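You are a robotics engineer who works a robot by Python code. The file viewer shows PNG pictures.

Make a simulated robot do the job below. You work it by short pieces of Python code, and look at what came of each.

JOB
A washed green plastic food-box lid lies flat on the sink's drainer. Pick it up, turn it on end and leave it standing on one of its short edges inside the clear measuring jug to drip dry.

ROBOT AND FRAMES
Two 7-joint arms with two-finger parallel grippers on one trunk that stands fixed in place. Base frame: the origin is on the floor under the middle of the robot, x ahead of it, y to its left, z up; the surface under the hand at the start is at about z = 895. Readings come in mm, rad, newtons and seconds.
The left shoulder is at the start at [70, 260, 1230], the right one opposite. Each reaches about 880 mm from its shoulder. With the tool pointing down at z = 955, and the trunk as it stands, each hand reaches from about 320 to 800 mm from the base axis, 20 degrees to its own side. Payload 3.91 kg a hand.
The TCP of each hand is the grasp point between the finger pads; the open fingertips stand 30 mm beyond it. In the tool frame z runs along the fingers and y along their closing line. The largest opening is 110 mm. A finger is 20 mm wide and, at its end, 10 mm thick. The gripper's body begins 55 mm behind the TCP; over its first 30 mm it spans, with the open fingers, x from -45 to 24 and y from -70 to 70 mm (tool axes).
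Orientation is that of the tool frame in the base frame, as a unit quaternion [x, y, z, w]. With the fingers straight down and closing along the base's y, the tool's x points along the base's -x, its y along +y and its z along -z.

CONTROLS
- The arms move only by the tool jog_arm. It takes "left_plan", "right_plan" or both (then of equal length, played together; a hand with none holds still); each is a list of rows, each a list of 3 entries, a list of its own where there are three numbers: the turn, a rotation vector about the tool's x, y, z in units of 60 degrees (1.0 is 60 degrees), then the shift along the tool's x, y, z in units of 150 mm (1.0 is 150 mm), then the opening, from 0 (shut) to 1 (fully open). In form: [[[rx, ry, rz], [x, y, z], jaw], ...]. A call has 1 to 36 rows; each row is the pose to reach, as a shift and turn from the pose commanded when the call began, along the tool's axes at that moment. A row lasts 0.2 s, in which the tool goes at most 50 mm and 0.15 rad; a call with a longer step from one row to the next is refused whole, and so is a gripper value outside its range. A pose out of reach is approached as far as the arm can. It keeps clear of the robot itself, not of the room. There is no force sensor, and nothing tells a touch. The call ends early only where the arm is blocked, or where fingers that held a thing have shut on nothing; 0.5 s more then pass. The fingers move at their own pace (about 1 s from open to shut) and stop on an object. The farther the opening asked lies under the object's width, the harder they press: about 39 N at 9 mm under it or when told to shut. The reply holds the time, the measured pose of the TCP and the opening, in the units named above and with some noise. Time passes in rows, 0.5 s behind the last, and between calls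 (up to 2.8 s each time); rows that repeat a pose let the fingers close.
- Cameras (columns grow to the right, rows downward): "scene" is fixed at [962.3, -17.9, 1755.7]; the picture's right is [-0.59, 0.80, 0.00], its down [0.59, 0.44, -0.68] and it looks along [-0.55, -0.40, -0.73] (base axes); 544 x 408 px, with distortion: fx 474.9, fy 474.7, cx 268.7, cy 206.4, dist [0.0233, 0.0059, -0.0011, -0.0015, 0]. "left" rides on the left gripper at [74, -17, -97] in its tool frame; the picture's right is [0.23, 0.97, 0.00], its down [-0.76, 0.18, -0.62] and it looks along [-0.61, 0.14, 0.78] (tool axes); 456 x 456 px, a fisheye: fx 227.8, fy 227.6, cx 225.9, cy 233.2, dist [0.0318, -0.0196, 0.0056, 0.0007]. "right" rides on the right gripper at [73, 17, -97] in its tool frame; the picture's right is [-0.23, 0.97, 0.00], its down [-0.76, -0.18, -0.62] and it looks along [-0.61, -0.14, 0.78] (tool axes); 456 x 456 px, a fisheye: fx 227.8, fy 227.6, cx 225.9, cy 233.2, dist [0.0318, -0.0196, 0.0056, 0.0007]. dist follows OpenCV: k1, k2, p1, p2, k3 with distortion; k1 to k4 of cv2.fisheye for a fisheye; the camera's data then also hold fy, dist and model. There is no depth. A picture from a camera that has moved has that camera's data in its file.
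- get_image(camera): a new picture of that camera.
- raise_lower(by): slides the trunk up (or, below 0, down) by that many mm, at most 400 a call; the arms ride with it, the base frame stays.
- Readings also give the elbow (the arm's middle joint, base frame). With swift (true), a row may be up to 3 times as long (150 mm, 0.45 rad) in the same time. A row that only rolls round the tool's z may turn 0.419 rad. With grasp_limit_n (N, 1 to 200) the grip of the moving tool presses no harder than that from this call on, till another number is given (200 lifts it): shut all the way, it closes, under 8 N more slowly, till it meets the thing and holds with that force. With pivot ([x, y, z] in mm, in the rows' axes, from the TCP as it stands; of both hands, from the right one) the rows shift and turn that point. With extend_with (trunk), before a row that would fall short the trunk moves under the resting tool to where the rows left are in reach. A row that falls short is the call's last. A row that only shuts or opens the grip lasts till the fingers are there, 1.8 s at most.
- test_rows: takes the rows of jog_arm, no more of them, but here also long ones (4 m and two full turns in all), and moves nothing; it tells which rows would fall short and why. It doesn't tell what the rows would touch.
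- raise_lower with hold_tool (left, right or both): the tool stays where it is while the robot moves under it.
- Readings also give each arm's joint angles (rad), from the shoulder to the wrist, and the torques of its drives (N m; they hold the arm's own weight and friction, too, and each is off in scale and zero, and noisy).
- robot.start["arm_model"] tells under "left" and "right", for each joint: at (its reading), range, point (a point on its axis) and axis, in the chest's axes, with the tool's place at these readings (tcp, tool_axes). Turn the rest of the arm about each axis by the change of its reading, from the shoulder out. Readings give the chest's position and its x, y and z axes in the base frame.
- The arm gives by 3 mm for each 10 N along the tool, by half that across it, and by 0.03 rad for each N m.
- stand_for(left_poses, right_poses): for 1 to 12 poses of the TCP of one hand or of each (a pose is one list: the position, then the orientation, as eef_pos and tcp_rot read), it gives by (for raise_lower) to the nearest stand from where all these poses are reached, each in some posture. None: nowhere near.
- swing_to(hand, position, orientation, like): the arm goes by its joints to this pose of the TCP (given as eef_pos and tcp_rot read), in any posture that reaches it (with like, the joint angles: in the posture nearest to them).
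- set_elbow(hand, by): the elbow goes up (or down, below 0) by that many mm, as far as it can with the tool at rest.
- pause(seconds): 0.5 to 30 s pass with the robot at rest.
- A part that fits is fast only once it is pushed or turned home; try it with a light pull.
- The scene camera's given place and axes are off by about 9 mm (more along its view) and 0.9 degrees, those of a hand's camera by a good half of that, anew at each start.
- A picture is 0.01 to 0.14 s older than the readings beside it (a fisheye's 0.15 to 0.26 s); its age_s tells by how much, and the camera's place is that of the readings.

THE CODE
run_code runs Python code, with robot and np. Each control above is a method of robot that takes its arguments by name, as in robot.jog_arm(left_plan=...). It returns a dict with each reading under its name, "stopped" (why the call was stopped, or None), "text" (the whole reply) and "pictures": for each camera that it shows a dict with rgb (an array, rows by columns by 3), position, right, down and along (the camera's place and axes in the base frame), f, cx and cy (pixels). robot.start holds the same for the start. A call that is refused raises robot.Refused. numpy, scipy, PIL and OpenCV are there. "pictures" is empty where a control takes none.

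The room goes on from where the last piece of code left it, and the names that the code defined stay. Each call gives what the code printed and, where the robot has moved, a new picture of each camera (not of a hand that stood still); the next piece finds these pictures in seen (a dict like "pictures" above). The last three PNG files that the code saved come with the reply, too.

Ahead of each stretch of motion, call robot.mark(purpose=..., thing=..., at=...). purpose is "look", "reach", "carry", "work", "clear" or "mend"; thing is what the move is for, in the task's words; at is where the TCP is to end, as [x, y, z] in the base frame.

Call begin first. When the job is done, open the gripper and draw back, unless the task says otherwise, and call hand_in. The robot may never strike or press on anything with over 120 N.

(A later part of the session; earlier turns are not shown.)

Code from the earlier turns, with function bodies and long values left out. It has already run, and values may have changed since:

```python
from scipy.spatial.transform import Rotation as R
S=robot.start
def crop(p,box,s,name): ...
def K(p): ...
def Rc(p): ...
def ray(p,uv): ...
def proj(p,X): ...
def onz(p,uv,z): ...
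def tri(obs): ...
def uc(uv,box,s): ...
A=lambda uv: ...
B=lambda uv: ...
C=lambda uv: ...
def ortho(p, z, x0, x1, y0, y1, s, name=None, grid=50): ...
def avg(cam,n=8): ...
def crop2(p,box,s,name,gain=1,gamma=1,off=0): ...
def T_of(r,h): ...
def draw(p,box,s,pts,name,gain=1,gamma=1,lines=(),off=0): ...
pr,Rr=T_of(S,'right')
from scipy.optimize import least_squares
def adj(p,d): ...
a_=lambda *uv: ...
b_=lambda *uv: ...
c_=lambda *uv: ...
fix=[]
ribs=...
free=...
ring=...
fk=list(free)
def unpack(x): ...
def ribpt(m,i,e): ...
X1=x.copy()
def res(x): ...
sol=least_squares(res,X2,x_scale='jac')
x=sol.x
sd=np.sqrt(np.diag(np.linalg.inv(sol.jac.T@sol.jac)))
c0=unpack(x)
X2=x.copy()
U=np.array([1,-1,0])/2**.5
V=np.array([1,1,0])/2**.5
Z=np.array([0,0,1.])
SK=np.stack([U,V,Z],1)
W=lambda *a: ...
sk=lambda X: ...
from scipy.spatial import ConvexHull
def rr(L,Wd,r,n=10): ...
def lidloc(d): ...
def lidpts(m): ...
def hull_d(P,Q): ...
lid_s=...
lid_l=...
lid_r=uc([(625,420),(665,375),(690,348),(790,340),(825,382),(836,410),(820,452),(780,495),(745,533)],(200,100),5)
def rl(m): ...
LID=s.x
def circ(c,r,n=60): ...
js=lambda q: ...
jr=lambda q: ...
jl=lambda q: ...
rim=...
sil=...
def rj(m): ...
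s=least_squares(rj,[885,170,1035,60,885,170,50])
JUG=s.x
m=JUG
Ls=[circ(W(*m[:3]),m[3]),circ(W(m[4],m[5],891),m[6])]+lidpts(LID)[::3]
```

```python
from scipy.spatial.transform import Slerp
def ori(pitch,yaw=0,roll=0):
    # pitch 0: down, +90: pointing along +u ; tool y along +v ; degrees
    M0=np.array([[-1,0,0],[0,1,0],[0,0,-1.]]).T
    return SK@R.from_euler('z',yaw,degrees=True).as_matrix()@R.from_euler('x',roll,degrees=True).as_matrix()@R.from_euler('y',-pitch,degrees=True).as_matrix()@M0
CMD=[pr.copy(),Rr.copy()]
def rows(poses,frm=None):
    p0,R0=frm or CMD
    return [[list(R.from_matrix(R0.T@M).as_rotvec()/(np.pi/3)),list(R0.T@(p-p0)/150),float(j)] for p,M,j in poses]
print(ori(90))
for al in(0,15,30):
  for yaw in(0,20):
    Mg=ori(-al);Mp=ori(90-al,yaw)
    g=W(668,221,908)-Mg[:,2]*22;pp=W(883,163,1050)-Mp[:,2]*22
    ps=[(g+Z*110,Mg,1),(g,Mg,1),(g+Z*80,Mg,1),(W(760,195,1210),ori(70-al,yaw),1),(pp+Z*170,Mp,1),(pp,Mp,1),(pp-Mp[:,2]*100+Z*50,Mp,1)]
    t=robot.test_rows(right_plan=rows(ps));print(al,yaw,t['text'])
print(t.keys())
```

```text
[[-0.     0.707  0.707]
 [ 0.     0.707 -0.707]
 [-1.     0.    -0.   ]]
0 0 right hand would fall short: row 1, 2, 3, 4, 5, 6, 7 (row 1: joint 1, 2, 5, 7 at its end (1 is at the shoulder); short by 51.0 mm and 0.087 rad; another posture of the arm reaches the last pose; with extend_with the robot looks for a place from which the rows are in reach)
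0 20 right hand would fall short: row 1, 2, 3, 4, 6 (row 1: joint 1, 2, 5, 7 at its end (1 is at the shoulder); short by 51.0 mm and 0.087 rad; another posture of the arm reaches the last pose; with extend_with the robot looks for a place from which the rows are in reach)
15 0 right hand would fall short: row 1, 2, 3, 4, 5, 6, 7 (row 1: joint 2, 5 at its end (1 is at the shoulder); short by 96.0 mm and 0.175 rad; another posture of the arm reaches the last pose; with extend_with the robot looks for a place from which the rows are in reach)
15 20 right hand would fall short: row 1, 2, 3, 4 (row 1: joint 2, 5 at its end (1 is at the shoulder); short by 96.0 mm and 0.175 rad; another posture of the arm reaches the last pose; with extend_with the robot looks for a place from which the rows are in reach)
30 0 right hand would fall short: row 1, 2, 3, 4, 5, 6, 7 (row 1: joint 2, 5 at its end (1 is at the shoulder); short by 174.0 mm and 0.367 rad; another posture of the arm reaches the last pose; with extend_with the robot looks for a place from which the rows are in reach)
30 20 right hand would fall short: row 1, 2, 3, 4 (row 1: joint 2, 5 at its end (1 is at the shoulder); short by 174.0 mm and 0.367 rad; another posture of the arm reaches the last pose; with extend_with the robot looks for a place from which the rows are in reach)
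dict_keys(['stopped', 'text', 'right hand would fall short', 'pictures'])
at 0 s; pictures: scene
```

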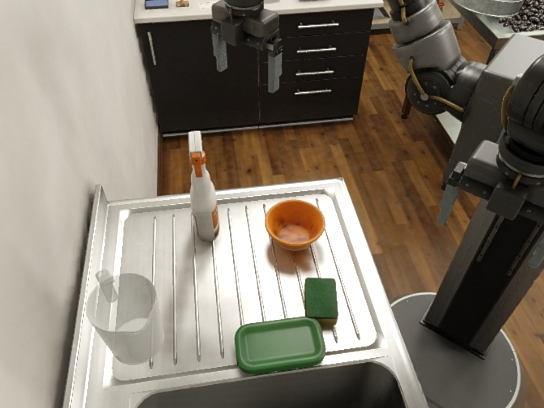

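```python
AM=S['arm_model'];CH=np.array(S['chest position'])
def rot(ax,a):
    x,y,z=ax;Kx=np.array([[0,-z,y],[z,0,-x],[-y,x,0]]);return np.eye(3)+np.sin(a)*Kx+(1-np.cos(a))*Kx@Kx
AMn={h:dict(at=np.array(m['at']),pt=np.array(m['point']),ax=np.array(m['axis'])/np.linalg.norm(m['axis'],axis=1)[:,None],tcp=np.array(m['tcp']),M=R.from_matrix(np.array(m['tool_axes']).T).as_matrix(),rg=np.array(m['range'])) for h,m in AM.items()}
def FK(q,h='right',ch=None):
    ch=CH if ch is None else ch
    m=AMn[h];A=np.eye(3);t=np.array(ch,float);pts=[];axs=[]
    for i in range(7):
        pts.append(A@m['pt'][i]+t);axs.append(A@m['ax'][i])
        Ri=rot(m['ax'][i],q[i]-m['at'][i]);t=t+A@(m['pt'][i]-Ri@m['pt'][i]);A=A@Ri
    return A@m['tcp']+t,A@m['M'],np.array(pts),np.array(axs)
def IK(p,M,q0,h='right',ch=None,cen=0.1,it=120):
    rg=AMn[h]['rg'];q=np.array(q0,float);mid=rg.mean(1);hw=(rg[:,1]-rg[:,0])/2
    for k in range(it):
        pp,MM,pts,axs=FK(q,h,ch)
        e=np.r_[(p-pp)/300,R.from_matrix(M@MM.T).as_rotvec()]
        J=np.vstack([np.cross(axs,pp-pts).T/300,axs.T])
        Ji=J.T@np.linalg.inv(J@J.T+1e-3*np.eye(6))
        n=(q-mid)/hw
        dq=Ji@e+(np.eye(7)-Ji@J)@(-cen*(n**3)*3/hw)*(k<it-10)
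        q=np.clip(q+dq*min(1,.3/max(abs(dq).max(),1e-9)),rg[:,0],rg[:,1])
    return q,np.linalg.norm(e),np.minimum(q-rg[:,0],rg[:,1]-q).min()
rng=np.random.default_rng(0)
def sols(p,M,h='right',ch=None,n=14):
    o=[];rg=AMn[h]['rg']
    for i in range(n):
        q,e,mg=IK(p,M,rng.uniform(rg[:,0],rg[:,1]),h,ch)
        if e<2e-3 and not any(abs(q-a[0]).max()<.3 for a in o): o.append((q,mg))
    return o
for al in(0,15,25):
    Mg=ori(-al);Mp=ori(90-al,0)
    g=W(668,221,908)-Mg[:,2]*22;pp=W(883,163,1050)-Mp[:,2]*22
    for nm,p,M in[('pre',g+Z*110,Mg),('g',g,Mg),('above',pp+Z*170,Mp),('in',pp,Mp)]:
        for q,mg in sols(p,M): print(al,nm,q.round(2),round(mg,2),'elbow',FK(q)[2][3].round())
```

```text
0 pre [ 2.03 -0.21  2.34  1.31  1.03  0.59 -1.87] 0.19 elbow [ 416. -203. 1375.]
0 pre [ 2.08  0.37 -2.5   1.33 -0.96  0.63 -3.  ] 0.0 elbow [ 396. -379. 1383.]
0 g [ 1.79 -0.23  2.26  1.25  1.02  0.4  -1.84] 0.17 elbow [ 439. -196. 1291.]
0 above [ 2.06  0.53 -2.37  1.44 -1.25 -1.09 -3.  ] 0.0 elbow [ 378. -433. 1368.]
0 above [ 0.92  0.12 -0.05  1.5   0.98 -0.66 -0.59] 0.48 elbow [ 388. -304. 1027.]
0 above [ 1.53  0.88 -1.62  1.57  0.34 -1.48  1.3 ] 0.53 elbow [ 335. -532. 1218.]
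0 in [ 0.66  0.24 -0.26  1.34  0.94 -0.51 -0.09] 0.53 elbow [ 320. -343.  956.]
0 in [ 0.66  0.03  0.11  1.39  0.73 -0.33 -0.34] 0.43 elbow [ 325. -274.  948.]
0 in [ 1.38  0.76 -2.01  1.38  0.79 -1.42  1.36] 0.56 elbow [ 357. -499. 1162.]
0 in [ 1.7   0.51 -2.34  1.3  -1.12 -1.28 -2.94] 0.07 elbow [ 412. -424. 1251.]
0 in [ 1.23  0.73 -1.8   1.31  1.06 -1.33  0.99] 0.4 elbow [ 353. -489. 1123.]
15 pre [ 1.91  0.32 -2.4   0.88 -1.28  0.95  2.85] 0.15 elbow [ 423. -358. 1329.]
15 g [ 1.66  0.34 -2.22  0.77 -1.27  0.75  2.81] 0.19 elbow [ 435. -362. 1245.]
15 above [ 1.12 -0.05  0.19  1.42  1.16 -0.72 -1.01] 0.31 elbow [ 424. -249. 1094.]
15 above [ 1.2   0.76 -0.83  1.55  0.04 -1.54  1.05] 0.46 elbow [ 349. -503. 1144.]
15 above [ 1.22  0.76 -0.78  1.54 -0.29 -1.54  1.32] 0.47 elbow [ 349. -504. 1150.]
15 above [ 1.2   0.73 -0.91  1.53  0.45 -1.54  0.71] 0.47 elbow [ 354. -495. 1140.]
15 in [ 0.75  0.2  -0.18  1.38  1.01 -0.81 -0.29] 0.45 elbow [ 345. -331.  978.]
15 in [ 0.99 -0.35  0.86  1.46  0.51 -0.36 -1.03] 0.05 elbow [ 385. -152. 1047.]
15 in [ 1.01  0.74 -1.15  1.44  0.7  -1.35  0.85] 0.66 elbow [ 329. -495. 1081.]
25 above [ 1.34 -0.19  0.55  1.32  1.2  -0.56 -1.32] 0.21 elbow [ 441. -205. 1171.]
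25 in [ 0.91  0.66 -0.77  1.45  0.47 -1.41  0.76] 0.59 elbow [ 329. -475. 1054.]
25 in [ 0.96  0.73 -0.79  1.47 -0.09 -1.43  1.29] 0.58 elbow [ 325. -497. 1078.]
25 in [ 0.85  0.36 -0.43  1.34  1.1  -1.17 -0.16] 0.36 elbow [ 357. -380. 1012.]
25 in [ 0.87  0.02  0.12  1.35  1.07 -0.8  -0.67] 0.4 elbow [ 378. -272. 1008.]
at 0 s; pictures: none, as the robot has not moved
```

```python
for dz in(-200,-100,100,150,200):
  ch=CH+[0,0,dz]
  for al in(0,10):
    Mg=ori(-al);Mp=ori(90-al,0)
    g=W(668,221,908)-Mg[:,2]*22;pp=W(883,163,1050)-Mp[:,2]*22
    for nm,p,M in[('g',g,Mg),('in',pp,Mp)]:
        for q,mg in sorted(sols(p,M,ch=ch,n=20),key=lambda a:-a[1])[:4 if nm=='g' else 2]: print(dz,al,nm,q.round(2),round(mg,2),'elbow',FK(q,ch=ch)[2][3].round())
```

```text
-200 0 g [ 2.19 -0.16  2.41  1.25  1.07  0.8  -1.82] 0.16 elbow [ 390. -221. 1230.]
-200 0 in [ 1.55  0.89 -1.5   1.58  0.09 -1.48  1.42] 0.53 elbow [ 333. -533. 1026.]
-200 0 in [ 0.99  0.11 -0.05  1.49  1.01 -0.69 -0.66] 0.46 elbow [ 401. -301.  848.]
-200 10 g [ 2.1   0.27 -2.51  0.95 -1.3   1.02  2.88] 0.06 elbow [ 401. -344. 1194.]
-200 10 in [ 1.29  0.78 -1.01  1.55  0.37 -1.52  0.84] 0.49 elbow [ 350. -507.  965.]
-200 10 in [ 1.3   0.8  -0.94  1.56 -0.11 -1.52  1.24] 0.48 elbow [ 346. -514.  973.]
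-100 0 g [ 2.06  0.37 -2.49  1.33 -0.96  0.61 -3.  ] 0.0 elbow [ 398. -381. 1276.]
-100 0 in [ 1.49  0.84 -1.83  1.52  0.65 -1.46  1.24] 0.55 elbow [ 344. -521. 1100.]
-100 0 in [ 0.79  0.12 -0.05  1.48  0.91 -0.57 -0.45] 0.52 elbow [ 358. -305.  887.]
-100 10 in [ 1.21  0.81 -1.25  1.54  0.57 -1.45  0.93] 0.55 elbow [ 336. -515. 1040.]
-100 10 in [ 1.26  0.85 -1.26  1.56  0.21 -1.47  1.27] 0.54 elbow [ 331. -525. 1055.]
100 0 g [ 1.53 -0.22  2.12  1.04  1.06  0.24 -1.68] 0.18 elbow [ 444. -204. 1299.]
100 0 g [ 1.38  0.45 -1.69  0.93 -1.31 -0.02  2.84] 0.16 elbow [ 417. -396. 1259.]
100 0 g [ 0.67  0.08 -0.01  1.22  0.22 -1.9   0.53] 0.11 elbow [ 327. -291. 1052.]
100 0 in [ 0.58  0.15 -0.12  1.13  0.82 -0.23  0.04] 0.55 elbow [ 302. -312. 1033.]
100 0 in [ 0.59 -0.01  0.21  1.18  0.61 -0.08 -0.21] 0.39 elbow [ 306. -263. 1032.]
100 10 g [ 1.44  0.32 -1.99  0.64 -1.25  0.45  2.73] 0.22 elbow [ 433. -353. 1267.]
100 10 g [ 1.52  0.    2.36  0.73  1.14  0.53 -1.62] 0.2 elbow [ 446. -283. 1287.]
100 10 g [ 0.76  0.04  0.24  1.04 -0.11 -1.95  0.7 ] 0.06 elbow [ 352. -283. 1077.]
100 10 g [ 0.77  0.07  0.04  1.02  0.37 -1.95  0.34] 0.06 elbow [ 354. -289. 1080.]
100 10 in [ 0.61  0.25 -0.29  1.2   0.89 -0.57  0.09] 0.57 elbow [ 307. -344. 1045.]
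100 10 in [ 0.77  0.54 -0.97  1.18  0.98 -0.96  0.62] 0.49 elbow [ 317. -433. 1099.]
150 0 g [ 0.66  0.06 -0.04  1.08  0.42 -1.75  0.36] 0.26 elbow [ 325. -283. 1099.]
150 0 g [ 0.64  0.06  0.11  1.11 -0.1  -1.75  0.76] 0.26 elbow [ 320. -286. 1095.]
150 0 g [ 1.39 -0.19  2.01  0.86  1.09  0.15 -1.54] 0.22 elbow [ 438. -218. 1298.]
150 0 g [ 1.22  0.38 -1.43  0.7  -1.32 -0.21  2.62] 0.15 elbow [ 411. -373. 1258.]
150 0 in [ 0.59  0.12 -0.1   0.95  0.8  -0.09  0.14] 0.52 elbow [ 304. -303. 1084.]
150 0 in [ 0.87  0.51 -1.49  0.85  1.02 -0.97  1.1 ] 0.45 elbow [ 336. -417. 1159.]
150 10 g [ 0.77  0.05  0.09  0.86  0.42 -1.79  0.28] 0.22 elbow [ 355. -282. 1130.]
150 10 g [ 1.36  0.24 -2.2   0.51 -1.08  0.62  2.79] 0.21 elbow [ 431. -325. 1283.]
150 10 g [ 1.4   0.07  2.51  0.57  1.02  0.64 -1.64] 0.05 elbow [ 436. -306. 1292.]
150 10 in [ 0.85  0.58 -1.3   1.06  0.85 -1.04  1.03] 0.61 elbow [ 324. -443. 1166.]
150 10 in [ 0.62  0.32 -0.53  1.04  0.91 -0.59  0.38] 0.56 elbow [ 304. -365. 1100.]
200 0 g [ 0.74  0.17  0.06  0.74 -0.88 -1.46  1.5 ] 0.55 elbow [ 345. -327. 1177.]
200 0 g [ 0.67  0.11  0.13  0.88 -0.52 -1.56  1.14] 0.45 elbow [ 327. -305. 1154.]
200 0 g [ 0.66  0.03  0.04  0.91  0.4  -1.57  0.34] 0.43 elbow [ 327. -272. 1150.]
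200 0 g [ 0.64  0.07  0.09  0.95 -0.1  -1.59  0.77] 0.42 elbow [ 320. -288. 1145.]
200 0 in [ 0.8   0.37 -1.37  0.56  0.94 -0.77  1.2 ] 0.52 elbow [ 335. -367. 1180.]
200 0 in [0.63 0.02 0.2  0.75 0.63 0.22 0.04] 0.42 elbow [ 317. -275. 1142.]
200 10 g [ 0.8   0.11  0.23  0.62 -0.45 -1.57  0.99] 0.44 elbow [ 360. -310. 1190.]
200 10 g [ 0.77  0.06  0.2   0.69  0.08 -1.61  0.54] 0.4 elbow [ 355. -288. 1181.]
200 10 in [ 0.76  0.46 -1.15  0.85  0.84 -0.85  1.02] 0.62 elbow [ 321. -403. 1183.]
200 10 in [ 0.67  0.35 -0.75  0.83  0.89 -0.6   0.69] 0.58 elbow [ 312. -368. 1158.]
at 0 s; pictures: none, as the robot has not moved
```

```python
for dz in(60,100,140,170,200):
 for al in(0,10):
  for yaw in(0,20):
    Mg=ori(-al);Mp=ori(90-al,yaw)
    g=W(668,221,908)-Mg[:,2]*22;pp=W(883,163,1050)-Mp[:,2]*22
    ps=[(g+Z*110,Mg,1),(g-Z*5,Mg,1),(g+Z*80,Mg,1),(W(760,195,1210),ori(70-al,yaw),1),(pp+Z*170,Mp,1),(pp,Mp,1),(pp-Mp[:,2]*100+Z*50,Mp,1)]
    t=robot.test_rows(right_plan=rows([(p-Z*dz,M,j) for p,M,j in ps]));print(dz,al,yaw,t['text'][:230])
```

```text
60 0 0 right hand would fall short: row 1, 2, 3, 4, 5, 6, 7 (row 1: joint 1, 7 at its end (1 is at the shoulder); short by 89.0 mm and 0.157 rad; another posture of the arm reaches the last pose; with extend_with the robot looks for a pl
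60 0 20 right hand would fall short: row 1, 2, 3, 4, 5, 6, 7 (row 1: joint 1, 7 at its end (1 is at the shoulder); short by 89.0 mm and 0.157 rad; another posture of the arm reaches the last pose; with extend_with the robot looks for a pl
60 10 0 right hand would fall short: row 1, 2, 3, 4, 5, 6, 7 (row 1: joint 1, 2 at its end (1 is at the shoulder); short by 81.0 mm and 0.14 rad; another posture of the arm reaches the last pose; with extend_with the robot looks for a pla
60 10 20 right hand would fall short: row 1, 2, 3, 4, 6, 7 (row 1: joint 1, 2 at its end (1 is at the shoulder); short by 81.0 mm and 0.14 rad; another posture of the arm reaches the last pose; with extend_with the robot looks for a place 
100 0 0 right hand would fall short: row 1, 2, 3, 4, 5, 6, 7 (row 1: joint 1, 7 at its end (1 is at the shoulder); short by 115.0 mm and 0.175 rad; another posture of the arm reaches the last pose; with extend_with the robot looks for a p
100 0 20 right hand would fall short: row 1, 2, 3, 4, 5, 6, 7 (row 1: joint 1, 7 at its end (1 is at the shoulder); short by 115.0 mm and 0.175 rad; another posture of the arm reaches the last pose; with extend_with the robot looks for a p
100 10 0 right hand would fall short: row 1, 2, 3, 4, 5, 6, 7 (row 1: joint 1, 2, 7 at its end (1 is at the shoulder); short by 92.0 mm and 0.14 rad; another posture of the arm reaches the last pose; with extend_with the robot looks for a 
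100 10 20 right hand would fall short: row 1, 2, 3, 4, 6, 7 (row 1: joint 1, 2, 7 at its end (1 is at the shoulder); short by 92.0 mm and 0.14 rad; another posture of the arm reaches the last pose; with extend_with the robot looks for a pla
140 0 0 right hand would fall short: row 1, 2, 3, 4, 5, 6, 7 (row 1: joint 1, 7 at its end (1 is at the shoulder); short by 135.0 mm and 0.192 rad; another posture of the arm reaches the last pose; with extend_with the robot looks for a p
140 0 20 right hand would fall short: row 1, 2, 3, 4, 5, 6, 7 (row 1: joint 1, 7 at its end (1 is at the shoulder); short by 135.0 mm and 0.192 rad; another posture of the arm reaches the last pose; with extend_with the robot looks for a p
140 10 0 right hand would fall short: row 1, 2, 3, 4, 5, 6, 7 (row 1: joint 1, 2, 7 at its end (1 is at the shoulder); short by 112.0 mm and 0.157 rad; another posture of the arm reaches the last pose; with extend_with the robot looks for 
140 10 20 right hand would fall short: row 1, 2, 3, 4, 6, 7 (row 1: joint 1, 2, 7 at its end (1 is at the shoulder); short by 112.0 mm and 0.157 rad; another posture of the arm reaches the last pose; with extend_with the robot looks for a p
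170 0 0 right hand would fall short: row 1, 2, 3, 4, 5, 6, 7 (row 1: joint 1, 7 at its end (1 is at the shoulder); short by 153.0 mm and 0.209 rad; another posture of the arm reaches the last pose; with extend_with the robot looks for a p
170 0 20 right hand would fall short: row 1, 2, 3, 4, 5, 6, 7 (row 1: joint 1, 7 at its end (1 is at the shoulder); short by 153.0 mm and 0.209 rad; another posture of the arm reaches the last pose; with extend_with the robot looks for a p
170 10 0 right hand would fall short: row 1, 2, 3, 4, 5, 6, 7 (row 1: joint 1, 2, 7 at its end (1 is at the shoulder); short by 132.0 mm and 0.192 rad; another posture of the arm reaches the last pose; with extend_with the robot looks for 
170 10 20 right hand would fall short: row 1, 2, 3, 4, 6, 7 (row 1: joint 1, 2, 7 at its end (1 is at the shoulder); short by 132.0 mm and 0.192 rad; another posture of the arm reaches the last pose; with extend_with the robot looks for a p
200 0 0 right hand would fall short: row 1, 2, 3, 4, 5, 6, 7 (row 1: joint 1, 7 at its end (1 is at the shoulder); short by 171.0 mm and 0.227 rad; another posture of the arm reaches the last pose; with extend_with the robot looks for a p
200 0 20 right hand would fall short: row 1, 2, 3, 4, 5, 6, 7 (row 1: joint 1, 7 at its end (1 is at the shoulder); short by 171.0 mm and 0.227 rad; another posture of the arm reaches the last pose; with extend_with the robot looks for a p
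200 10 0 right hand would fall short: row 1, 2, 3, 4, 5, 6, 7 (row 1: joint 1, 2, 7 at its end (1 is at the shoulder); short by 153.0 mm and 0.227 rad; another posture of the arm reaches the last pose; with extend_with the robot looks for 
200 10 20 right hand would fall short: row 1, 2, 3, 4, 5, 6, 7 (row 1: joint 1, 2, 7 at its end (1 is at the shoulder); short by 153.0 mm and 0.227 rad; another posture of the arm reaches the last pose; with extend_with the robot looks for
at 0 s; pictures: scene
```

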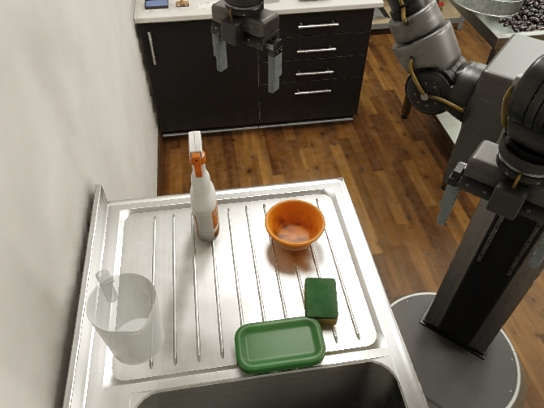

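```python
def IKq3(p,M,q3,q0,ch):
    def f(x):
        q=np.insert(x,2,q3);pp,MM,_,_=FK(q,'right',ch)
        return np.r_[(p-pp)/300,R.from_matrix(M@MM.T).as_rotvec()]
    rg=np.delete(AMn['right']['rg'],2,0)
    s=least_squares(f,np.clip(np.delete(q0,2),rg[:,0]+1e-3,rg[:,1]-1e-3),bounds=(rg[:,0],rg[:,1]));q=np.insert(s.x,2,q3)
    rg=AMn['right']['rg']
    return q,np.linalg.norm(s.fun),np.minimum(q-rg[:,0],rg[:,1]-q).min()
def armpts(q,ch):
    p,M,pts,_=FK(q,'right',ch);c=[pts[1],pts[3],pts[4],pts[5],p+M[:,2]*30]
    return np.vstack([np.linspace(a,b,12) for a,b in zip(c[:-1],c[1:])])
BOT=np.vstack([np.linspace(W(730,-57,1155),W(732,-146,1155),6),np.linspace(W(731,-115,890),W(731,-115,1155),12)])
JP=circ(W(883,163,1038),60,20)
from scipy.spatial.distance import cdist
def smin(q,ch):
    pp,MM,pts,axs=FK(q,'right',ch);J=np.vstack([np.cross(axs,pp-pts).T/300,axs.T]);return np.linalg.svd(J)[1][-1]
qs=np.array(S['right_joint angles'])
for dz in(120,160,200):
  ch=CH+[0,0,dz];Mg=ori(-6);g=W(668,221,908)-Mg[:,2]*22
  for up in(130,0):
   for q3 in(-2.4,-2,-1.6,-1.2,-.8,-.4,0,.3):
    q,e,mg=IKq3(g+Z*up,Mg,q3,np.array([1.1,.3,q3,.9,-1.1,-1.3-q3*.8,1.6-q3*.5]),ch)
    if e>1e-3: print(dz,up,q3,'no',round(e,3));continue
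    Q=np.linspace(qs,q,30);T=np.array([FK(a,'right',ch)[0] for a in Q]);AP=np.vstack([armpts(a,ch) for a in Q])
    d=T[-1]-T[0];d/=np.linalg.norm(d);dev=np.linalg.norm(np.cross(T-T[0],d),axis=1).max()
    print(dz,up,q.round(2),'mg %.2f smin %.2f dev %.0f zmin %.0f bottle %.0f jug %.0f umax %.0f'%(mg,smin(q,ch),dev,T[:,2].min(),cdist(AP,BOT).min(),cdist(AP,JP).min(),sk(AP)[:,0].max()))
```

```text
120 130 -2.4 no 0.075
120 130 [ 1.68  0.45 -2.    1.03 -1.31  0.38  2.94] mg 0.06 smin 0.23 dev 261 zmin 993 bottle 5 jug 150 umax 754
120 130 -1.6 no 0.074
120 130 -1.2 no 0.253
120 130 -0.8 no 0.187
120 130 -0.4 no 0.139
120 130 0 no 0.104
120 130 0.3 no 0.108
120 0 -2.4 no 0.058
120 0 [ 1.42  0.36 -2.    0.77 -1.16  0.34  2.84] mg 0.16 smin 0.17 dev 274 zmin 886 bottle 6 jug 119 umax 754
120 0 [ 1.32  0.35 -1.6   0.59 -1.36  0.05  2.6 ] mg 0.10 smin 0.12 dev 284 zmin 893 bottle 7 jug 112 umax 776
120 0 [ 1.24  0.32 -1.2   0.43 -1.46 -0.29  2.4 ] mg 0.00 smin 0.10 dev 297 zmin 900 bottle 12 jug 104 umax 793
120 0 -0.8 no 0.008
120 0 -0.4 no 0.006
120 0 [ 1.02  0.24  0.    0.43 -1.47 -1.39  2.03] mg 0.00 smin 0.17 dev 336 zmin 922 bottle 4 jug 84 umax 882
120 0 [ 0.95  0.18  0.3   0.54 -1.4  -1.67  1.88] mg 0.07 smin 0.15 dev 342 zmin 924 bottle 7 jug 82 umax 906
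160 130 -2.4 no 0.077
160 130 [ 1.61  0.44 -2.    0.98 -1.26  0.36  2.93] mg 0.07 smin 0.22 dev 263 zmin 1003 bottle 6 jug 154 umax 753
160 130 -1.6 no 0.025
160 130 -1.2 no 0.188
160 130 -0.8 no 0.113
160 130 -0.4 no 0.082
160 130 0 no 0.086
160 130 0.3 no 0.087
160 0 -2.4 no 0.038
160 0 [ 1.33  0.29 -2.    0.58 -1.13  0.37  2.75] mg 0.25 smin 0.11 dev 285 zmin 884 bottle 7 jug 120 umax 756
160 0 -1.6 no 0.004
160 0 -1.2 no 0.01
160 0 [ 1.2   0.21 -0.8   0.05 -1.27 -0.62  1.98] mg 0.01 smin 0.03 dev 334 zmin 909 bottle 26 jug 91 umax 844
160 0 [ 1.07  0.26 -0.4   0.28 -1.29 -1.    1.95] mg 0.18 smin 0.12 dev 336 zmin 922 bottle 27 jug 85 umax 872
160 0 [ 0.95  0.23  0.    0.45 -1.23 -1.37  1.8 ] mg 0.24 smin 0.17 dev 343 zmin 927 bottle 20 jug 80 umax 905
160 0 [ 0.8   0.12  0.3   0.74 -0.92 -1.67  1.42] mg 0.33 smin 0.21 dev 346 zmin 928 bottle 10 jug 72 umax 945
200 130 -2.4 no 0.072
200 130 [ 1.53  0.41 -2.    0.91 -1.21  0.34  2.9 ] mg 0.10 smin 0.21 dev 266 zmin 1011 bottle 4 jug 158 umax 753
200 130 [ 1.4   0.41 -1.6   0.76 -1.44  0.06  2.7 ] mg 0.03 smin 0.17 dev 275 zmin 1019 bottle 5 jug 144 umax 774
200 130 -1.2 no 0.061
200 130 -0.8 no 0.051
200 130 -0.4 no 0.056
200 130 0 no 0.056
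200 130 0.3 no 0.051
200 0 -2.4 no 0.01
200 0 -2 no 0.019
200 0 -1.6 no 0.039
200 0 -1.2 no 0.044
200 0 -0.8 no 0.033
200 0 [ 1.09  0.21 -0.4   0.07 -1.   -0.94  1.66] mg 0.03 smin 0.07 dev 362 zmin 924 bottle 36 jug 77 umax 912
200 0 [ 0.89  0.21  0.    0.44 -0.94 -1.33  1.54] mg 0.41 smin 0.15 dev 356 zmin 929 bottle 28 jug 73 umax 935
200 0 0.3 no 0.056
at 0 s; pictures: none, as the robot has not moved
```

```python
from scipy.optimize import minimize
rg=AMn['right']['rg']
def swing_stats(q,ch,n=12):
    Q=np.linspace(qs,q,n);F=[FK(a,'right',ch) for a in Q];T=np.array([f[0] for f in F])
    ln=np.linalg.norm(np.diff(T,axis=0),axis=1).sum()
    an=sum(np.arccos(np.clip((np.trace(a[1].T@b[1])-1)/2,-1,1)) for a,b in zip(F[:-1],F[1:]))
    return Q,F,T,ln,an
Mg=ori(0);g=W(668,221,930)
out={}
for dz,q2m in[(140,1.2),(140,1.0),(140,.8),(170,1.0)]:
    ch=CH+[0,0,dz]
    def cost(q):
        Q,F,T,ln,an=swing_stats(q,ch)
        an+=np.arccos(np.clip((np.trace(F[-1][1].T@ori(10))-1)/2,-1,1));ln+=np.linalg.norm(T[-1]-g-Z*110)
        return ln+150*an+.5*np.sum(np.maximum(0,1265-T[:,2])**2)+60*((q[0]-1.3)**2+(q[2]+1.4)**2)
    b=[(a+.2,c-.2) for a,c in rg];b[1]=(0,q2m)
    s=minimize(cost,[.9,q2m,-.9,1.8,-.8,-.5,1.8],bounds=b,method='L-BFGS-B');q=s.x
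    Q,F,T,ln,an=swing_stats(q,ch);AP=np.vstack([armpts(a,ch) for a in Q]);out[dz,q2m]=q
    print(dz,q.round(2),'cost %.0f len %.0f ang %.2f bottle %.0f'%(s.fun,ln,an,cdist(AP,BOT).min()))
    for f in F[::2]+F[-1:]: print('   ',f[0].round(),'z',f[1][:,2].round(2),'y',f[1][:,1].round(2),'elbow',f[2][3].round())
```

```text
140 [ 0.92  1.2  -0.37  1.83 -1.27  0.18  2.48] cost 1073 len 425 ang 1.05 bottle 101
    [ 349. -527. 1447.] z [ 0.  0. -1.] y [0. 1. 0.] elbow [  98. -477. 1680.]
    [ 341. -572. 1403.] z [ 0.15  0.11 -0.98] y [0.12 0.98 0.13] elbow [  57. -546. 1618.]
    [ 357. -588. 1349.] z [ 0.29  0.22 -0.93] y [0.19 0.94 0.28] elbow [  42. -598. 1540.]
    [ 397. -573. 1299.] z [ 0.4   0.33 -0.85] y [0.21 0.88 0.43] elbow [  57. -629. 1456.]
    [ 455. -526. 1269.] z [ 0.49  0.43 -0.76] y [0.18 0.8  0.57] elbow [ 100. -638. 1379.]
    [ 520. -452. 1266.] z [ 0.55  0.53 -0.64] y [0.11 0.72 0.69] elbow [ 166. -624. 1322.]
    [ 550. -406. 1277.] z [ 0.57  0.58 -0.58] y [0.06 0.68 0.73] elbow [ 205. -609. 1304.]
140 [ 0.84  1.   -0.88  1.11  0.22  1.63  2.8 ] cost 1307 len 368 ang 2.14 bottle 45
    [ 349. -527. 1447.] z [ 0.  0. -1.] y [0. 1. 0.] elbow [  98. -477. 1680.]
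    [ 377. -559. 1413.] z [ 0.26  0.41 -0.87] y [0.05 0.9  0.44] elbow [  63. -557. 1606.]
    [ 409. -578. 1379.] z [ 0.42  0.7  -0.57] y [-0.04  0.65  0.76] elbow [  55. -612. 1511.]
    [ 446. -575. 1341.] z [ 0.43  0.87 -0.22] y [-0.19  0.33  0.93] elbow [  80. -637. 1411.]
    [ 489. -541. 1302.] z [0.32 0.94 0.08] y [-0.32  0.03  0.95] elbow [ 134. -631. 1322.]
    [ 533. -470. 1273.] z [0.11 0.95 0.28] y [-0.4  -0.22  0.89] elbow [ 209. -594. 1255.]
    [ 552. -422. 1264.] z [-0.02  0.94  0.34] y [-0.42 -0.31  0.85] elbow [ 250. -565. 1234.]
140 [ 0.63  0.8   0.21  1.81 -1.27 -0.55  1.88] cost 1261 len 432 ang 1.31 bottle 115
    [ 349. -527. 1447.] z [ 0.  0. -1.] y [0. 1. 0.] elbow [  98. -477. 1680.]
    [ 372. -576. 1392.] z [ 0.21  0.06 -0.98] y [-0.04  1.    0.05] elbow [  73. -562. 1600.]
    [ 415. -596. 1337.] z [ 0.43  0.12 -0.89] y [-0.05  0.99  0.11] elbow [  71. -617. 1498.]
    [ 473. -588. 1293.] z [ 0.63  0.16 -0.76] y [-0.04  0.98  0.18] elbow [  95. -638. 1389.]
    [ 539. -555. 1268.] z [ 0.78  0.19 -0.6 ] y [-0.02  0.96  0.28] elbow [ 144. -623. 1287.]
    [ 602. -501. 1265.] z [ 0.88  0.19 -0.43] y [0.01 0.91 0.42] elbow [ 210. -573. 1207.]
    [ 631. -467. 1271.] z [ 0.92  0.18 -0.36] y [0.02 0.87 0.5 ] elbow [ 246. -536. 1177.]
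170 [ 0.76  1.   -0.17  1.75 -1.27 -0.13  2.22] cost 1162 len 478 ang 1.08 bottle 109
    [ 349. -527. 1477.] z [ 0.  0. -1.] y [0. 1. 0.] elbow [  98. -477. 1710.]
    [ 355. -578. 1425.] z [ 0.17  0.09 -0.98] y [0.07 0.99 0.11] elbow [  66. -554. 1639.]
    [ 383. -598. 1364.] z [ 0.34  0.18 -0.92] y [0.11 0.97 0.23] elbow [  59. -609. 1549.]
    [ 434. -584. 1308.] z [ 0.48  0.27 -0.84] y [0.11 0.92 0.36] elbow [  80. -636. 1453.]
    [ 501. -537. 1272.] z [ 0.59  0.35 -0.72] y [0.09 0.86 0.5 ] elbow [ 128. -633. 1364.]
    [ 573. -459. 1265.] z [ 0.68  0.43 -0.59] y [0.04 0.78 0.62] elbow [ 197. -602. 1294.]
    [ 607. -410. 1274.] z [ 0.71  0.47 -0.52] y [0.   0.74 0.67] elbow [ 236. -576. 1270.]
at 0 s; pictures: none, as the robot has not moved
```

```python
def interp(a,b,n):
    sl=Slerp([0,1],R.from_matrix([a[1],b[1]]))
    return [(a[0]+(b[0]-a[0])*t,sl(t).as_matrix()) for t in np.linspace(0,1,n+1)[1:]]
def simjog(q,ways,ch,cen=.01,show=True):
    cur=FK(q,'right',ch)[:2]
    for w in ways:
        mn=9;emax=0;bm=999
        for p,M in interp(cur,w,10):
            q,e,mg=IK(p,M,q,'right',ch,cen,14);mn=min(mn,mg);emax=max(e,emax);bm=min(bm,cdist(armpts(q,ch),BOT).min())
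        if show: print('    ',q.round(2),'mg %.2f err %.3f bottle %.0f'%(mn,emax,bm))
        cur=w
    return q
for dz,q2m in[(100,1.1),(130,1.1),(150,1.1)]:
    ch=CH+[0,0,dz]
    def cost(q):
        Q,F,T,ln,an=swing_stats(q,ch)
        an+=np.arccos(np.clip((np.trace(F[-1][1].T@ori(10))-1)/2,-1,1));ln+=np.linalg.norm(T[-1]-g-Z*110)
        return ln+150*an+.5*np.sum(np.maximum(0,1280-T[:,2])**2)+.5*np.sum(np.maximum(0,T[-1,2]-35-T[:,2])**2)+150*((q[0]-1.5)**2+(q[2]+1.6)**2)
    b=[(a+.12,c-.12) for a,c in rg];b[1]=(0,q2m)
    s=minimize(cost,[1.1,q2m,-.7,1.8,-1.3,.1,2.5],bounds=b,method='L-BFGS-B');q=s.x
    Q,F,T,ln,an=swing_stats(q,ch);AP=np.vstack([armpts(a,ch) for a in Q]);out[dz,q2m]=q
    print(dz,q.round(2),'cost %.0f len %.0f ang %.2f bottle %.0f'%(s.fun,ln,an,cdist(AP,BOT).min()))
    for f in F[::3]+F[-1:]: print('   ',f[0].round(),'z',f[1][:,2].round(2),'y',f[1][:,1].round(2),'elbow',f[2][3].round())
    Mp=ori(84,10);pp=W(883,163,1050)-Mp[:,2]*22
    simjog(q,[(g+Z*110,ori(0)),(g,ori(-6)),(g+Z*80,ori(0)),(W(760,195,1210),ori(64,10)),(pp+Z*170,Mp),(pp,Mp)],ch)
```

```text
100 [ 1.3   1.1  -1.37  1.09  0.37  1.86  2.88] cost 1302 len 338 ang 2.25 bottle 109
    [ 349. -527. 1407.] z [ 0.  0. -1.] y [0. 1. 0.] elbow [  98. -477. 1640.]
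    [ 369. -585. 1372.] z [ 0.4   0.59 -0.7 ] y [0.03 0.75 0.66] elbow [  29. -585. 1522.]
    [ 412. -592. 1322.] z [ 0.41  0.9  -0.18] y [-0.23  0.29  0.93] elbow [  57. -636. 1380.]
    [ 479. -520. 1284.] z [0.06 0.99 0.08] y [-0.43 -0.05  0.9 ] elbow [ 169. -624. 1290.]
    [ 520. -439. 1280.] z [-0.25  0.97  0.01] y [-0.5  -0.14  0.85] elbow [ 263. -583. 1282.]
     [ 1.69  0.48 -1.96  1.16 -1.3   0.23  3.  ] mg 0.00 err 0.058 bottle 110
     [ 1.46  0.39 -1.95  0.84 -1.21  0.3   2.86] mg 0.00 err 0.012 bottle 218
     [ 1.6   0.49 -1.87  1.11 -1.32  0.15  3.  ] mg 0.00 err 0.000 bottle 218
     [ 1.73  0.67 -1.7   1.7  -1.47 -1.    3.  ] mg 0.00 err 0.199 bottle 224
     [ 1.8   0.87 -2.1   1.61 -0.42 -1.24  2.36] mg 0.00 err 0.119 bottle 195
     [ 1.52  0.7  -2.37  1.37  0.08 -1.25  2.32] mg 0.19 err 0.000 bottle 115
130 [ 1.26  1.1  -1.42  1.08  0.33  1.79  2.88] cost 1309 len 376 ang 2.18 bottle 116
    [ 349. -527. 1437.] z [ 0.  0. -1.] y [0. 1. 0.] elbow [  98. -477. 1670.]
    [ 368. -591. 1393.] z [ 0.4   0.57 -0.72] y [0.07 0.76 0.64] elbow [  30. -585. 1552.]
    [ 415. -599. 1330.] z [ 0.44  0.87 -0.22] y [-0.15  0.31  0.94] elbow [  58. -636. 1409.]
    [ 489. -523. 1285.] z [0.13 0.99 0.07] y [-0.33 -0.02  0.94] elbow [ 168. -624. 1316.]
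    [ 532. -438. 1280.] z [-0.17  0.98  0.03] y [-0.4  -0.1   0.91] elbow [ 261. -583. 1304.]
     [ 1.63  0.48 -1.97  1.14 -1.26  0.2   3.  ] mg 0.00 err 0.044 bottle 118
     [ 1.4   0.35 -1.97  0.74 -1.16  0.32  2.82] mg 0.00 err 0.006 bottle 231
     [ 1.53  0.47 -1.85  1.07 -1.29  0.11  2.97] mg 0.03 err 0.000 bottle 229
     [ 1.58  0.68 -1.55  1.67 -1.47 -1.11  3.  ] mg 0.00 err 0.165 bottle 231
     [ 1.77  0.84 -2.18  1.59 -0.32 -1.25  2.36] mg 0.00 err 0.095 bottle 198
     [ 1.45  0.67 -2.38  1.29  0.13 -1.24  2.33] mg 0.18 err 0.000 bottle 120
150 [ 1.36  1.1  -0.83  1.63 -1.35  0.51  2.68] cost 1238 len 508 ang 1.25 bottle 122
    [ 349. -527. 1457.] z [ 0.  0. -1.] y [0. 1. 0.] elbow [  98. -477. 1690.]
    [ 324. -596. 1385.] z [ 0.26  0.28 -0.93] y [0.29 0.89 0.35] elbow [  25. -582. 1575.]
    [ 384. -571. 1300.] z [ 0.38  0.53 -0.76] y [0.36 0.68 0.64] elbow [  54. -635. 1438.]
    [ 491. -458. 1280.] z [ 0.35  0.7  -0.62] y [0.31 0.54 0.78] elbow [ 169. -626. 1358.]
    [ 552. -350. 1314.] z [ 0.28  0.76 -0.59] y [0.25 0.54 0.81] elbow [ 262. -587. 1361.]
     [ 1.44  0.48 -1.56  1.   -1.46 -0.07  2.87] mg 0.00 err 0.000 bottle 226
     [ 1.29  0.3  -1.73  0.51 -1.28  0.16  2.6 ] mg 0.02 err 0.000 bottle 229
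     [ 1.41  0.47 -1.62  0.97 -1.39 -0.05  2.85] mg 0.08 err 0.000 bottle 227
     [ 1.47  0.69 -1.42  1.65 -1.47 -1.19  3.  ] mg 0.00 err 0.133 bottle 232
     [ 1.75  0.83 -2.23  1.57 -0.25 -1.25  2.35] mg 0.00 err 0.079 bottle 200
     [ 1.4   0.64 -2.38  1.23  0.16 -1.23  2.33] mg 0.18 err 0.000 bottle 124
at 0 s; pictures: none, as the robot has not moved
```

```python
for dz,q2m,j5m in[(180,.7,-.5),(180,.5,0),(180,.3,.2),(200,.4,.1)]:
    ch=CH+[0,0,dz]
    def cost(q):
        Q,F,T,ln,an=swing_stats(q,ch)
        an+=np.arccos(np.clip((np.trace(F[-1][1].T@ori(10))-1)/2,-1,1));ln+=np.linalg.norm(T[-1]-g-Z*110)
        return ln+150*an+.5*np.sum(np.maximum(0,1280-T[:,2])**2)+.5*np.sum(np.maximum(0,T[-1,2]-35-T[:,2])**2)
    b=[(a+.25,c-.25) for a,c in rg];b[1]=(0,q2m);b[4]=(j5m,1.2);b[5]=(-1.8,0)
    s=minimize(cost,[.7,q2m,0,1.8,.3,-1.3,.5],bounds=b,method='L-BFGS-B');q=s.x
    Q,F,T,ln,an=swing_stats(q,ch);AP=np.vstack([armpts(a,ch) for a in Q]);out[dz,q2m]=q
    d=T[-1]-T[0];d/=np.linalg.norm(d);dev=np.linalg.norm(np.cross(T-T[0],d),axis=1).max()
    print(dz,q.round(2),'cost %.0f len %.0f ang %.2f bottle %.0f dev %.0f umax %.0f'%(s.fun,ln,an,cdist(AP,BOT).min(),dev,sk(AP)[:,0].max()))
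    for f in F[::3]+F[-1:]: print('   ',f[0].round(),'z',f[1][:,2].round(2),'y',f[1][:,1].round(2),'elbow',f[2][3].round())
    Mp=ori(84,10);pp=W(883,163,1050)-Mp[:,2]*22
    simjog(q,[(g+Z*110,ori(5)),(g,ori(-4)),(g+Z*80,ori(0)),(W(760,195,1210),ori(64,10)),(pp+Z*170,Mp),(pp,Mp)],ch)
```

```text
180 [ 0.13  0.7   0.26  2.2  -0.5  -0.87  1.45] cost 1148 len 358 ang 2.04 bottle 135 dev 71 umax 752
    [ 349. -527. 1487.] z [ 0.  0. -1.] y [0. 1. 0.] elbow [  98. -477. 1720.]
    [ 429. -556. 1356.] z [ 0.35  0.12 -0.93] y [-0.33  0.95 -0.  ] elbow [  93. -598. 1581.]
    [ 518. -509. 1291.] z [ 0.75  0.23 -0.62] y [-0.33  0.94 -0.05] elbow [ 101. -638. 1402.]
    [ 566. -469. 1288.] z [ 0.97  0.09 -0.22] y [-0.06  0.99  0.14] elbow [ 121. -588. 1226.]
    [ 565. -462. 1279.] z [ 0.98 -0.14 -0.13] y [0.18 0.89 0.42] elbow [ 137. -510. 1132.]
     [ 1.32  0.49 -1.41  1.03 -1.47 -0.29  2.87] mg 0.00 err 0.037 bottle 169
     [ 1.22  0.22 -1.62  0.31 -1.25  0.07  2.45] mg 0.02 err 0.000 bottle 230
     [ 1.3   0.44 -1.44  0.86 -1.42 -0.19  2.74] mg 0.05 err 0.000 bottle 232
     [ 1.37  0.7  -1.36  1.63 -1.47 -1.26  3.  ] mg 0.00 err 0.079 bottle 231
     [ 1.71  0.79 -2.3   1.53 -0.18 -1.26  2.38] mg 0.04 err 0.000 bottle 202
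     [ 1.32  0.6  -2.38  1.13  0.18 -1.2   2.35] mg 0.17 err 0.000 bottle 130
180 [ 0.35  0.5   0.01  2.22  0.   -1.37  0.73] cost 1244 len 431 ang 2.50 bottle 161 dev 94 umax 790
    [ 349. -527. 1487.] z [ 0.  0. -1.] y [0. 1. 0.] elbow [  98. -477. 1720.]
    [ 459. -568. 1354.] z [ 0.5   0.09 -0.86] y [-0.45  0.88 -0.17] elbow [  86. -608. 1561.]
    [ 568. -515. 1321.] z [ 0.92  0.11 -0.36] y [-0.26  0.89 -0.38] elbow [ 111. -634. 1361.]
    [ 598. -476. 1320.] z [ 0.97 -0.21 -0.08] y [ 0.2   0.97 -0.09] elbow [ 168. -549. 1184.]
    [ 584. -428. 1279.] z [ 0.9  -0.32 -0.29] y [0.39 0.89 0.23] elbow [ 212. -442. 1108.]
     [ 0.65  0.09 -0.02  1.35  0.07 -1.94  0.68] mg 0.07 err 0.000 bottle 205
     [ 0.68  0.05  0.12  0.95  0.07 -1.68  0.6 ] mg 0.09 err 0.000 bottle 257
     [ 0.66  0.07  0.05  1.23  0.08 -1.89  0.63] mg 0.11 err 0.000 bottle 257
     [ 0.84  0.74 -0.87  1.79  0.07 -1.54  1.21] mg 0.13 err 0.000 bottle 178
     [ 1.25  0.89 -1.71  1.51  0.55 -1.2   1.37] mg 0.51 err 0.000 bottle 142
     [ 0.98  0.67 -1.77  1.04  0.72 -0.99  1.5 ] mg 0.74 err 0.000 bottle 115
180 [ 0.38  0.3   0.03  2.22  0.2  -1.36  0.43] cost 1306 len 460 ang 2.80 bottle 171 dev 99 umax 784
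    [ 349. -527. 1487.] z [ 0.  0. -1.] y [0. 1. 0.] elbow [  98. -477. 1720.]
    [ 472. -555. 1350.] z [ 0.55  0.17 -0.82] y [-0.53  0.83 -0.18] elbow [  86. -615. 1543.]
    [ 583. -493. 1335.] z [ 0.96  0.18 -0.22] y [-0.26  0.87 -0.42] elbow [ 120. -626. 1322.]
    [ 605. -459. 1332.] z [ 0.98 -0.22  0.  ] y [ 0.22  0.97 -0.04] elbow [ 187. -506. 1145.]
    [ 592. -395. 1279.] z [ 0.92 -0.25 -0.28] y [0.34 0.89 0.31] elbow [ 231. -373. 1085.]
     [ 0.66  0.13 -0.13  1.34  0.32 -1.94  0.52] mg 0.06 err 0.000 bottle 228
     [ 0.69  0.04  0.08  0.93  0.28 -1.67  0.42] mg 0.09 err 0.000 bottle 264
     [ 0.67  0.09 -0.05  1.21  0.32 -1.9   0.47] mg 0.11 err 0.000 bottle 264
     [ 0.86  0.74 -0.94  1.78  0.31 -1.54  1.04] mg 0.12 err 0.000 bottle 178
     [ 1.12  0.88 -1.51  1.49  0.66 -1.16  1.16] mg 0.51 err 0.000 bottle 137
     [ 0.88  0.65 -1.57  1.03  0.78 -0.9   1.32] mg 0.68 err 0.000 bottle 120
200 [ 0.33  0.4   0.01  2.22  0.1  -1.37  0.6 ] cost 1272 len 453 ang 2.62 bottle 177 dev 97 umax 785
    [ 349. -527. 1507.] z [ 0.  0. -1.] y [0. 1. 0.] elbow [  98. -477. 1740.]
    [ 465. -563. 1367.] z [ 0.52  0.13 -0.85] y [-0.49  0.86 -0.17] elbow [  87. -611. 1572.]
    [ 574. -504. 1336.] z [ 0.94  0.14 -0.32] y [-0.26  0.89 -0.38] elbow [ 114. -631. 1361.]
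    [ 600. -466. 1328.] z [ 0.97 -0.21 -0.07] y [ 0.21  0.98 -0.06] elbow [ 171. -528. 1181.]
    [ 584. -409. 1279.] z [ 0.9  -0.28 -0.33] y [0.38 0.88 0.27] elbow [ 211. -408. 1110.]
     [ 0.64  0.1  -0.06  1.31  0.18 -1.89  0.61] mg 0.12 err 0.000 bottle 217
     [ 0.69  0.04  0.11  0.87  0.14 -1.61  0.53] mg 0.14 err 0.000 bottle 260
     [ 0.65  0.07  0.02  1.18  0.18 -1.84  0.56] mg 0.17 err 0.000 bottle 260
     [ 0.85  0.75 -0.98  1.76  0.24 -1.51  1.15] mg 0.18 err 0.000 bottle 186
     [ 1.15  0.87 -1.63  1.46  0.66 -1.16  1.25] mg 0.54 err 0.000 bottle 142
     [ 0.89  0.62 -1.65  0.95  0.75 -0.9   1.43] mg 0.70 err 0.000 bottle 122
at 0 s; pictures: none, as the robot has not moved
```

```python
qe=np.array([0.36,0.33,0.0,2.2,0.2,-1.42,0.52]);ch=CH+[0,0,195]
Q,F,T,ln,an=swing_stats(qe,ch);print(T.round(),cdist(np.vstack([armpts(a,ch) for a in Q]),BOT).min())
pe,Me=F[-1][:2]
robot.mark(purpose='reach',thing='green plastic food-box lid',at=[float(a) for a in g])
r=robot.raise_lower(by=195);print(r['text'])
if not r['stopped']:
    r=robot.swing_to(hand='right',position=[float(a) for a in pe],orientation=[float(a) for a in R.from_matrix(Me).as_quat()],like=[float(a) for a in qe]);print(r['text'])
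    CMD=[pe.copy(),Me.copy()]
```

```text
[[ 349. -527. 1502.]
 [ 382. -559. 1448.]
 [ 425. -569. 1399.]
 [ 472. -562. 1363.]
 [ 517. -544. 1343.]
 [ 556. -524. 1337.]
 [ 583. -506. 1340.]
 [ 600. -493. 1343.]
 [ 606. -483. 1339.]
 [ 605. -468. 1324.]
 [ 600. -442. 1297.]
 [ 590. -396. 1266.]] 180.61771383084763
time_s: 3.0
left_eef_pos: [455.8, -40.9, 1490.4]
left_tcp_rot: [0.0, 1.0, 0.0, 0.0]
left_gripper_width: 109.9
left_joint angles: [2.681, -0.192, -2.224, 1.426, -0.735, 1.19, -2.932]
left_joint torques: [14.98, 9.51, 3.03, -6.01, 0.03, 0.09, -0.12]
left_elbow: [247.7, 162.7, 1743.3]
right_eef_pos: [351.1, -529.2, 1501.4]
right_tcp_rot: [0.0, 1.0, 0.001, 0.0]
right_gripper_width: 110.0
right_joint angles: [0.007, 2.527, 0.038, 1.724, -1.401, 0.948, 1.829]
right_joint torques: [8.4, 13.14, 5.34, -5.24, -0.1, 0.18, -0.06]
right_elbow: [101.1, -477.9, 1731.0]
trunk travel left (down, up): [-935.0, 5.0]
chest position: [0.2, -0.0, 1423.8]
chest axes: [[1.0, 0.0, -0.0004], [0.0, 1.0, 0.0005], [0.0004, -0.0005, 1.0]]
time_s: 7.0
left_eef_pos: [455.4, -40.9, 1490.6]
left_tcp_rot: [0.0, 1.0, 0.0, 0.0]
left_gripper_width: 109.9
left_joint angles: [2.679, -0.192, -2.218, 1.424, -0.745, 1.19, -2.937]
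left_joint torques: [14.32, 10.25, 2.87, -5.97, 0.01, 0.01, -0.05]
left_elbow: [249.2, 163.1, 1743.8]
right_eef_pos: [590.4, -395.5, 1266.9]
right_tcp_rot: [0.265, 0.787, 0.027, 0.557]
right_gripper_width: 110.0
right_joint angles: [1.206, 1.031, -1.117, 2.178, -1.302, -1.211, 2.986]
right_joint torques: [16.46, 4.86, 9.13, 1.66, 0.78, -0.68, -0.09]
right_elbow: [276.0, -567.6, 1360.4]
trunk travel left (down, up): [-935.0, 5.0]
chest position: [0.8, -1.1, 1423.7]
chest axes: [[1.0, 0.0, 0.0], [0.0, 1.0, 0.0004], [0.0, -0.0004, 1.0]]
at 7 s; pictures: scene, right, left
```

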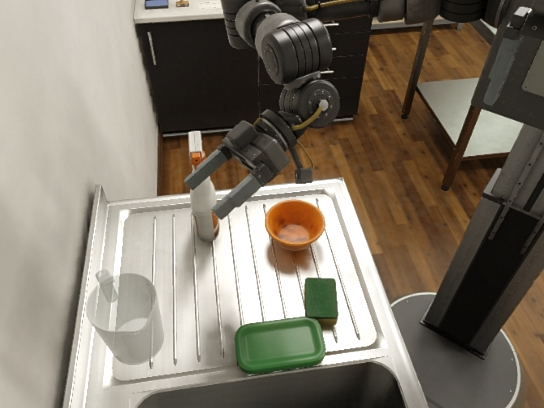

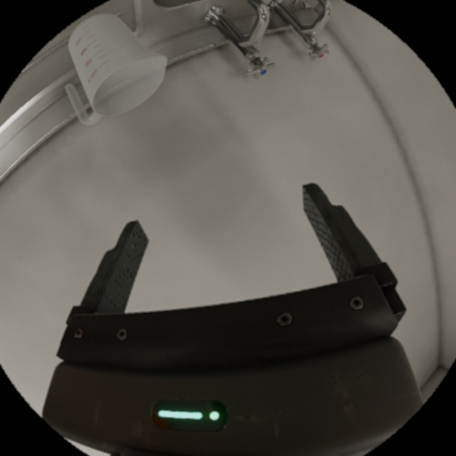

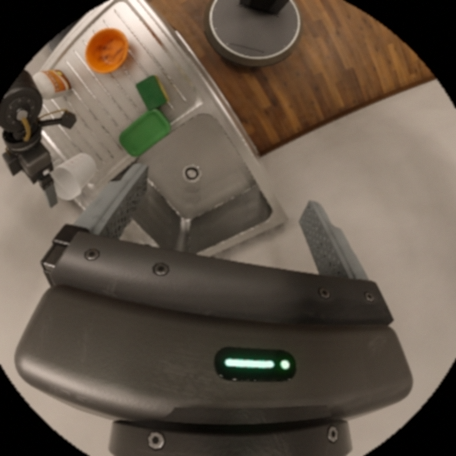

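```python
r1=r;P1={k:avg(k,4) for k in('scene','right','left')}
for al in(0,6):
  for yaw in(0,20):
    Mg=ori(-al);Mp=ori(90-al,yaw)
    g=W(668,221,908)-Mg[:,2]*22;pp=W(883,163,1050)-Mp[:,2]*22
    ps=[(g+Z*90,ori(5),1),(g-Z*5,Mg,1),(g+Z*80,ori(10),1),(W(760,195,1210),ori(70-al,yaw),1),(pp+Z*170,Mp,1),(pp,Mp,1),(pp-Mp[:,2]*100+Z*50,Mp,1)]
    t=robot.test_rows(right_plan=rows(ps));print(al,yaw,t['text'])
print(robot.get_image(camera='scene')['text'])
```

```text
0 0 right hand would fall short: row 1, 4, 5 (row 1: joint 5, 7 at its end (1 is at the shoulder); short by 249.0 mm and 1.065 rad; another posture of the arm reaches the last pose; with extend_with the robot looks for a place from which the rows are in reach)
0 20 right hand would fall short: row 1 (row 1: joint 5, 7 at its end (1 is at the shoulder); short by 249.0 mm and 1.065 rad; another posture of the arm reaches the last pose; with extend_with the robot looks for a place from which the rows are in reach)
6 0 right hand would fall short: row 1, 4, 5 (row 1: joint 5, 7 at its end (1 is at the shoulder); short by 249.0 mm and 1.065 rad; another posture of the arm reaches the last pose; with extend_with the robot looks for a place from which the rows are in reach)
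6 20 right hand would fall short: row 1 (row 1: joint 5, 7 at its end (1 is at the shoulder); short by 249.0 mm and 1.065 rad; another posture of the arm reaches the last pose; with extend_with the robot looks for a place from which the rows are in reach)
taken
at 7 s; pictures: scene
```

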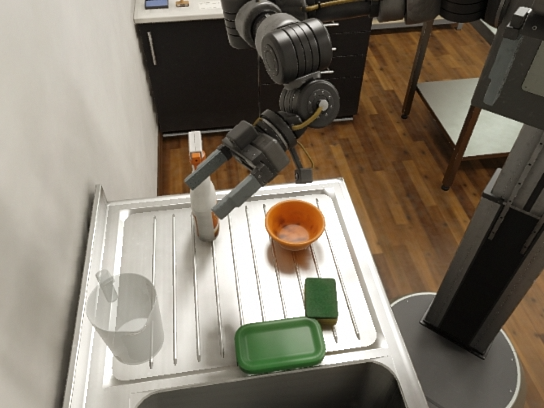

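```python
ch=np.array(r1['chest position']);q=np.array(r1['right_joint angles'])
for q3 in np.arange(-1.2,.3,.15):
    q,e,mg=IKq3(pe,Me,q3,q,ch);print(q.round(2),round(e,3),FK(q,'right',ch)[2][3].round())
Mg=ori(-4);g=W(668,221,908)-Mg[:,2]*22;Mp=ori(86,20);pp=W(883,163,1050)-Mp[:,2]*22
import time;t0=time.time()
for pre_p in(5,25):
 for f in(0,.25,.75):
  for rl_ in(-25,0,25):
    pre=(g+Z*90,ori(pre_p),1)
    Mm=R.from_euler('x',rl_,degrees=True).as_matrix()@Slerp([0,1],R.from_matrix([Me,pre[1]]))(f).as_matrix()
    ps=[((pe+pre[0])/2,Mm,1),pre,(g-Z*5,Mg,1),(g+Z*80,ori(10),1),(W(760,195,1210),ori(66,20),1),(pp+Z*170,Mp,1),(pp,Mp,1)]
    t=robot.test_rows(right_plan=rows(ps));print(pre_p,f,rl_,t['text'][:150])
print(time.time()-t0)
```

```text
[ 1.26  1.04 -1.2   2.18 -1.27 -1.22  3.  ] 0.005 [ 280. -573. 1368.]
[ 1.16  1.01 -1.05  2.18 -1.36 -1.23  3.  ] 0.002 [ 282. -568. 1349.]
[ 1.07  0.98 -0.9   2.18 -1.45 -1.24  3.  ] 0.0 [ 283. -561. 1329.]
[ 0.97  0.95 -0.75  2.18 -1.47 -1.25  2.92] 0.004 [ 279. -556. 1308.]
[ 0.87  0.91 -0.6   2.17 -1.47 -1.26  2.82] 0.009 [ 275. -549. 1284.]
[ 0.77  0.86 -0.45  2.17 -1.47 -1.27  2.71] 0.013 [ 270. -539. 1260.]
[ 0.69  0.79 -0.3   2.17 -1.47 -1.29  2.59] 0.017 [ 267. -524. 1233.]
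[ 0.62  0.7  -0.15  2.17 -1.47 -1.31  2.45] 0.021 [ 265. -503. 1205.]
[ 0.57  0.6  -0.    2.16 -1.47 -1.34  2.28] 0.023 [ 265. -474. 1176.]
[ 0.53  0.47  0.15  2.16 -1.47 -1.37  2.1 ] 0.022 [ 268. -436. 1150.]
5 0 -25 every row is in reach
5 0 0 every row is in reach
5 0 25 every row is in reach
5 0.25 -25 right hand would fall short: row 1 (row 1: joint 5, 7 at its end (1 is at the shoulder); short by 108.0 mm and 0.367 rad; another posture of the arm r
5 0.25 0 every row is in reach
5 0.25 25 every row is in reach
5 0.75 -25 right hand would fall short: row 1, 2 (row 1: joint 5, 7 at its end (1 is at the shoulder); short by 126.0 mm and 0.768 rad; another posture of the ar
5 0.75 0 right hand would fall short: row 1, 2 (row 1: joint 5, 7 at its end (1 is at the shoulder); short by 125.0 mm and 0.803 rad; another posture of the ar
5 0.75 25 every row is in reach
25 0 -25 every row is in reach
25 0 0 every row is in reach
25 0 25 every row is in reach
25 0.25 -25 right hand would fall short: row 1 (row 1: joint 5, 7 at its end (1 is at the shoulder); short by 108.0 mm and 0.367 rad; another posture of the arm r
25 0.25 0 right hand would fall short: row 2, 3 (row 2: joint 5, 7 at its end (1 is at the shoulder); short by 51.0 mm and 0.244 rad; another posture of the arm
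25 0.25 25 every row is in reach
25 0.75 -25 right hand would fall short: row 1, 2, 3 (row 1: joint 5, 7 at its end (1 is at the shoulder); short by 126.0 mm and 0.663 rad; another posture of the
25 0.75 0 right hand would fall short: row 1, 2, 3 (row 1: joint 5, 7 at its end (1 is at the shoulder); short by 121.0 mm and 0.576 rad; another posture of the
25 0.75 25 right hand would fall short: row 1 (row 1: joint 5, 7 at its end (1 is at the shoulder); short by 108.0 mm and 0.681 rad; another posture of the arm r
6.679608583450317
at 7 s; pictures: scene
```

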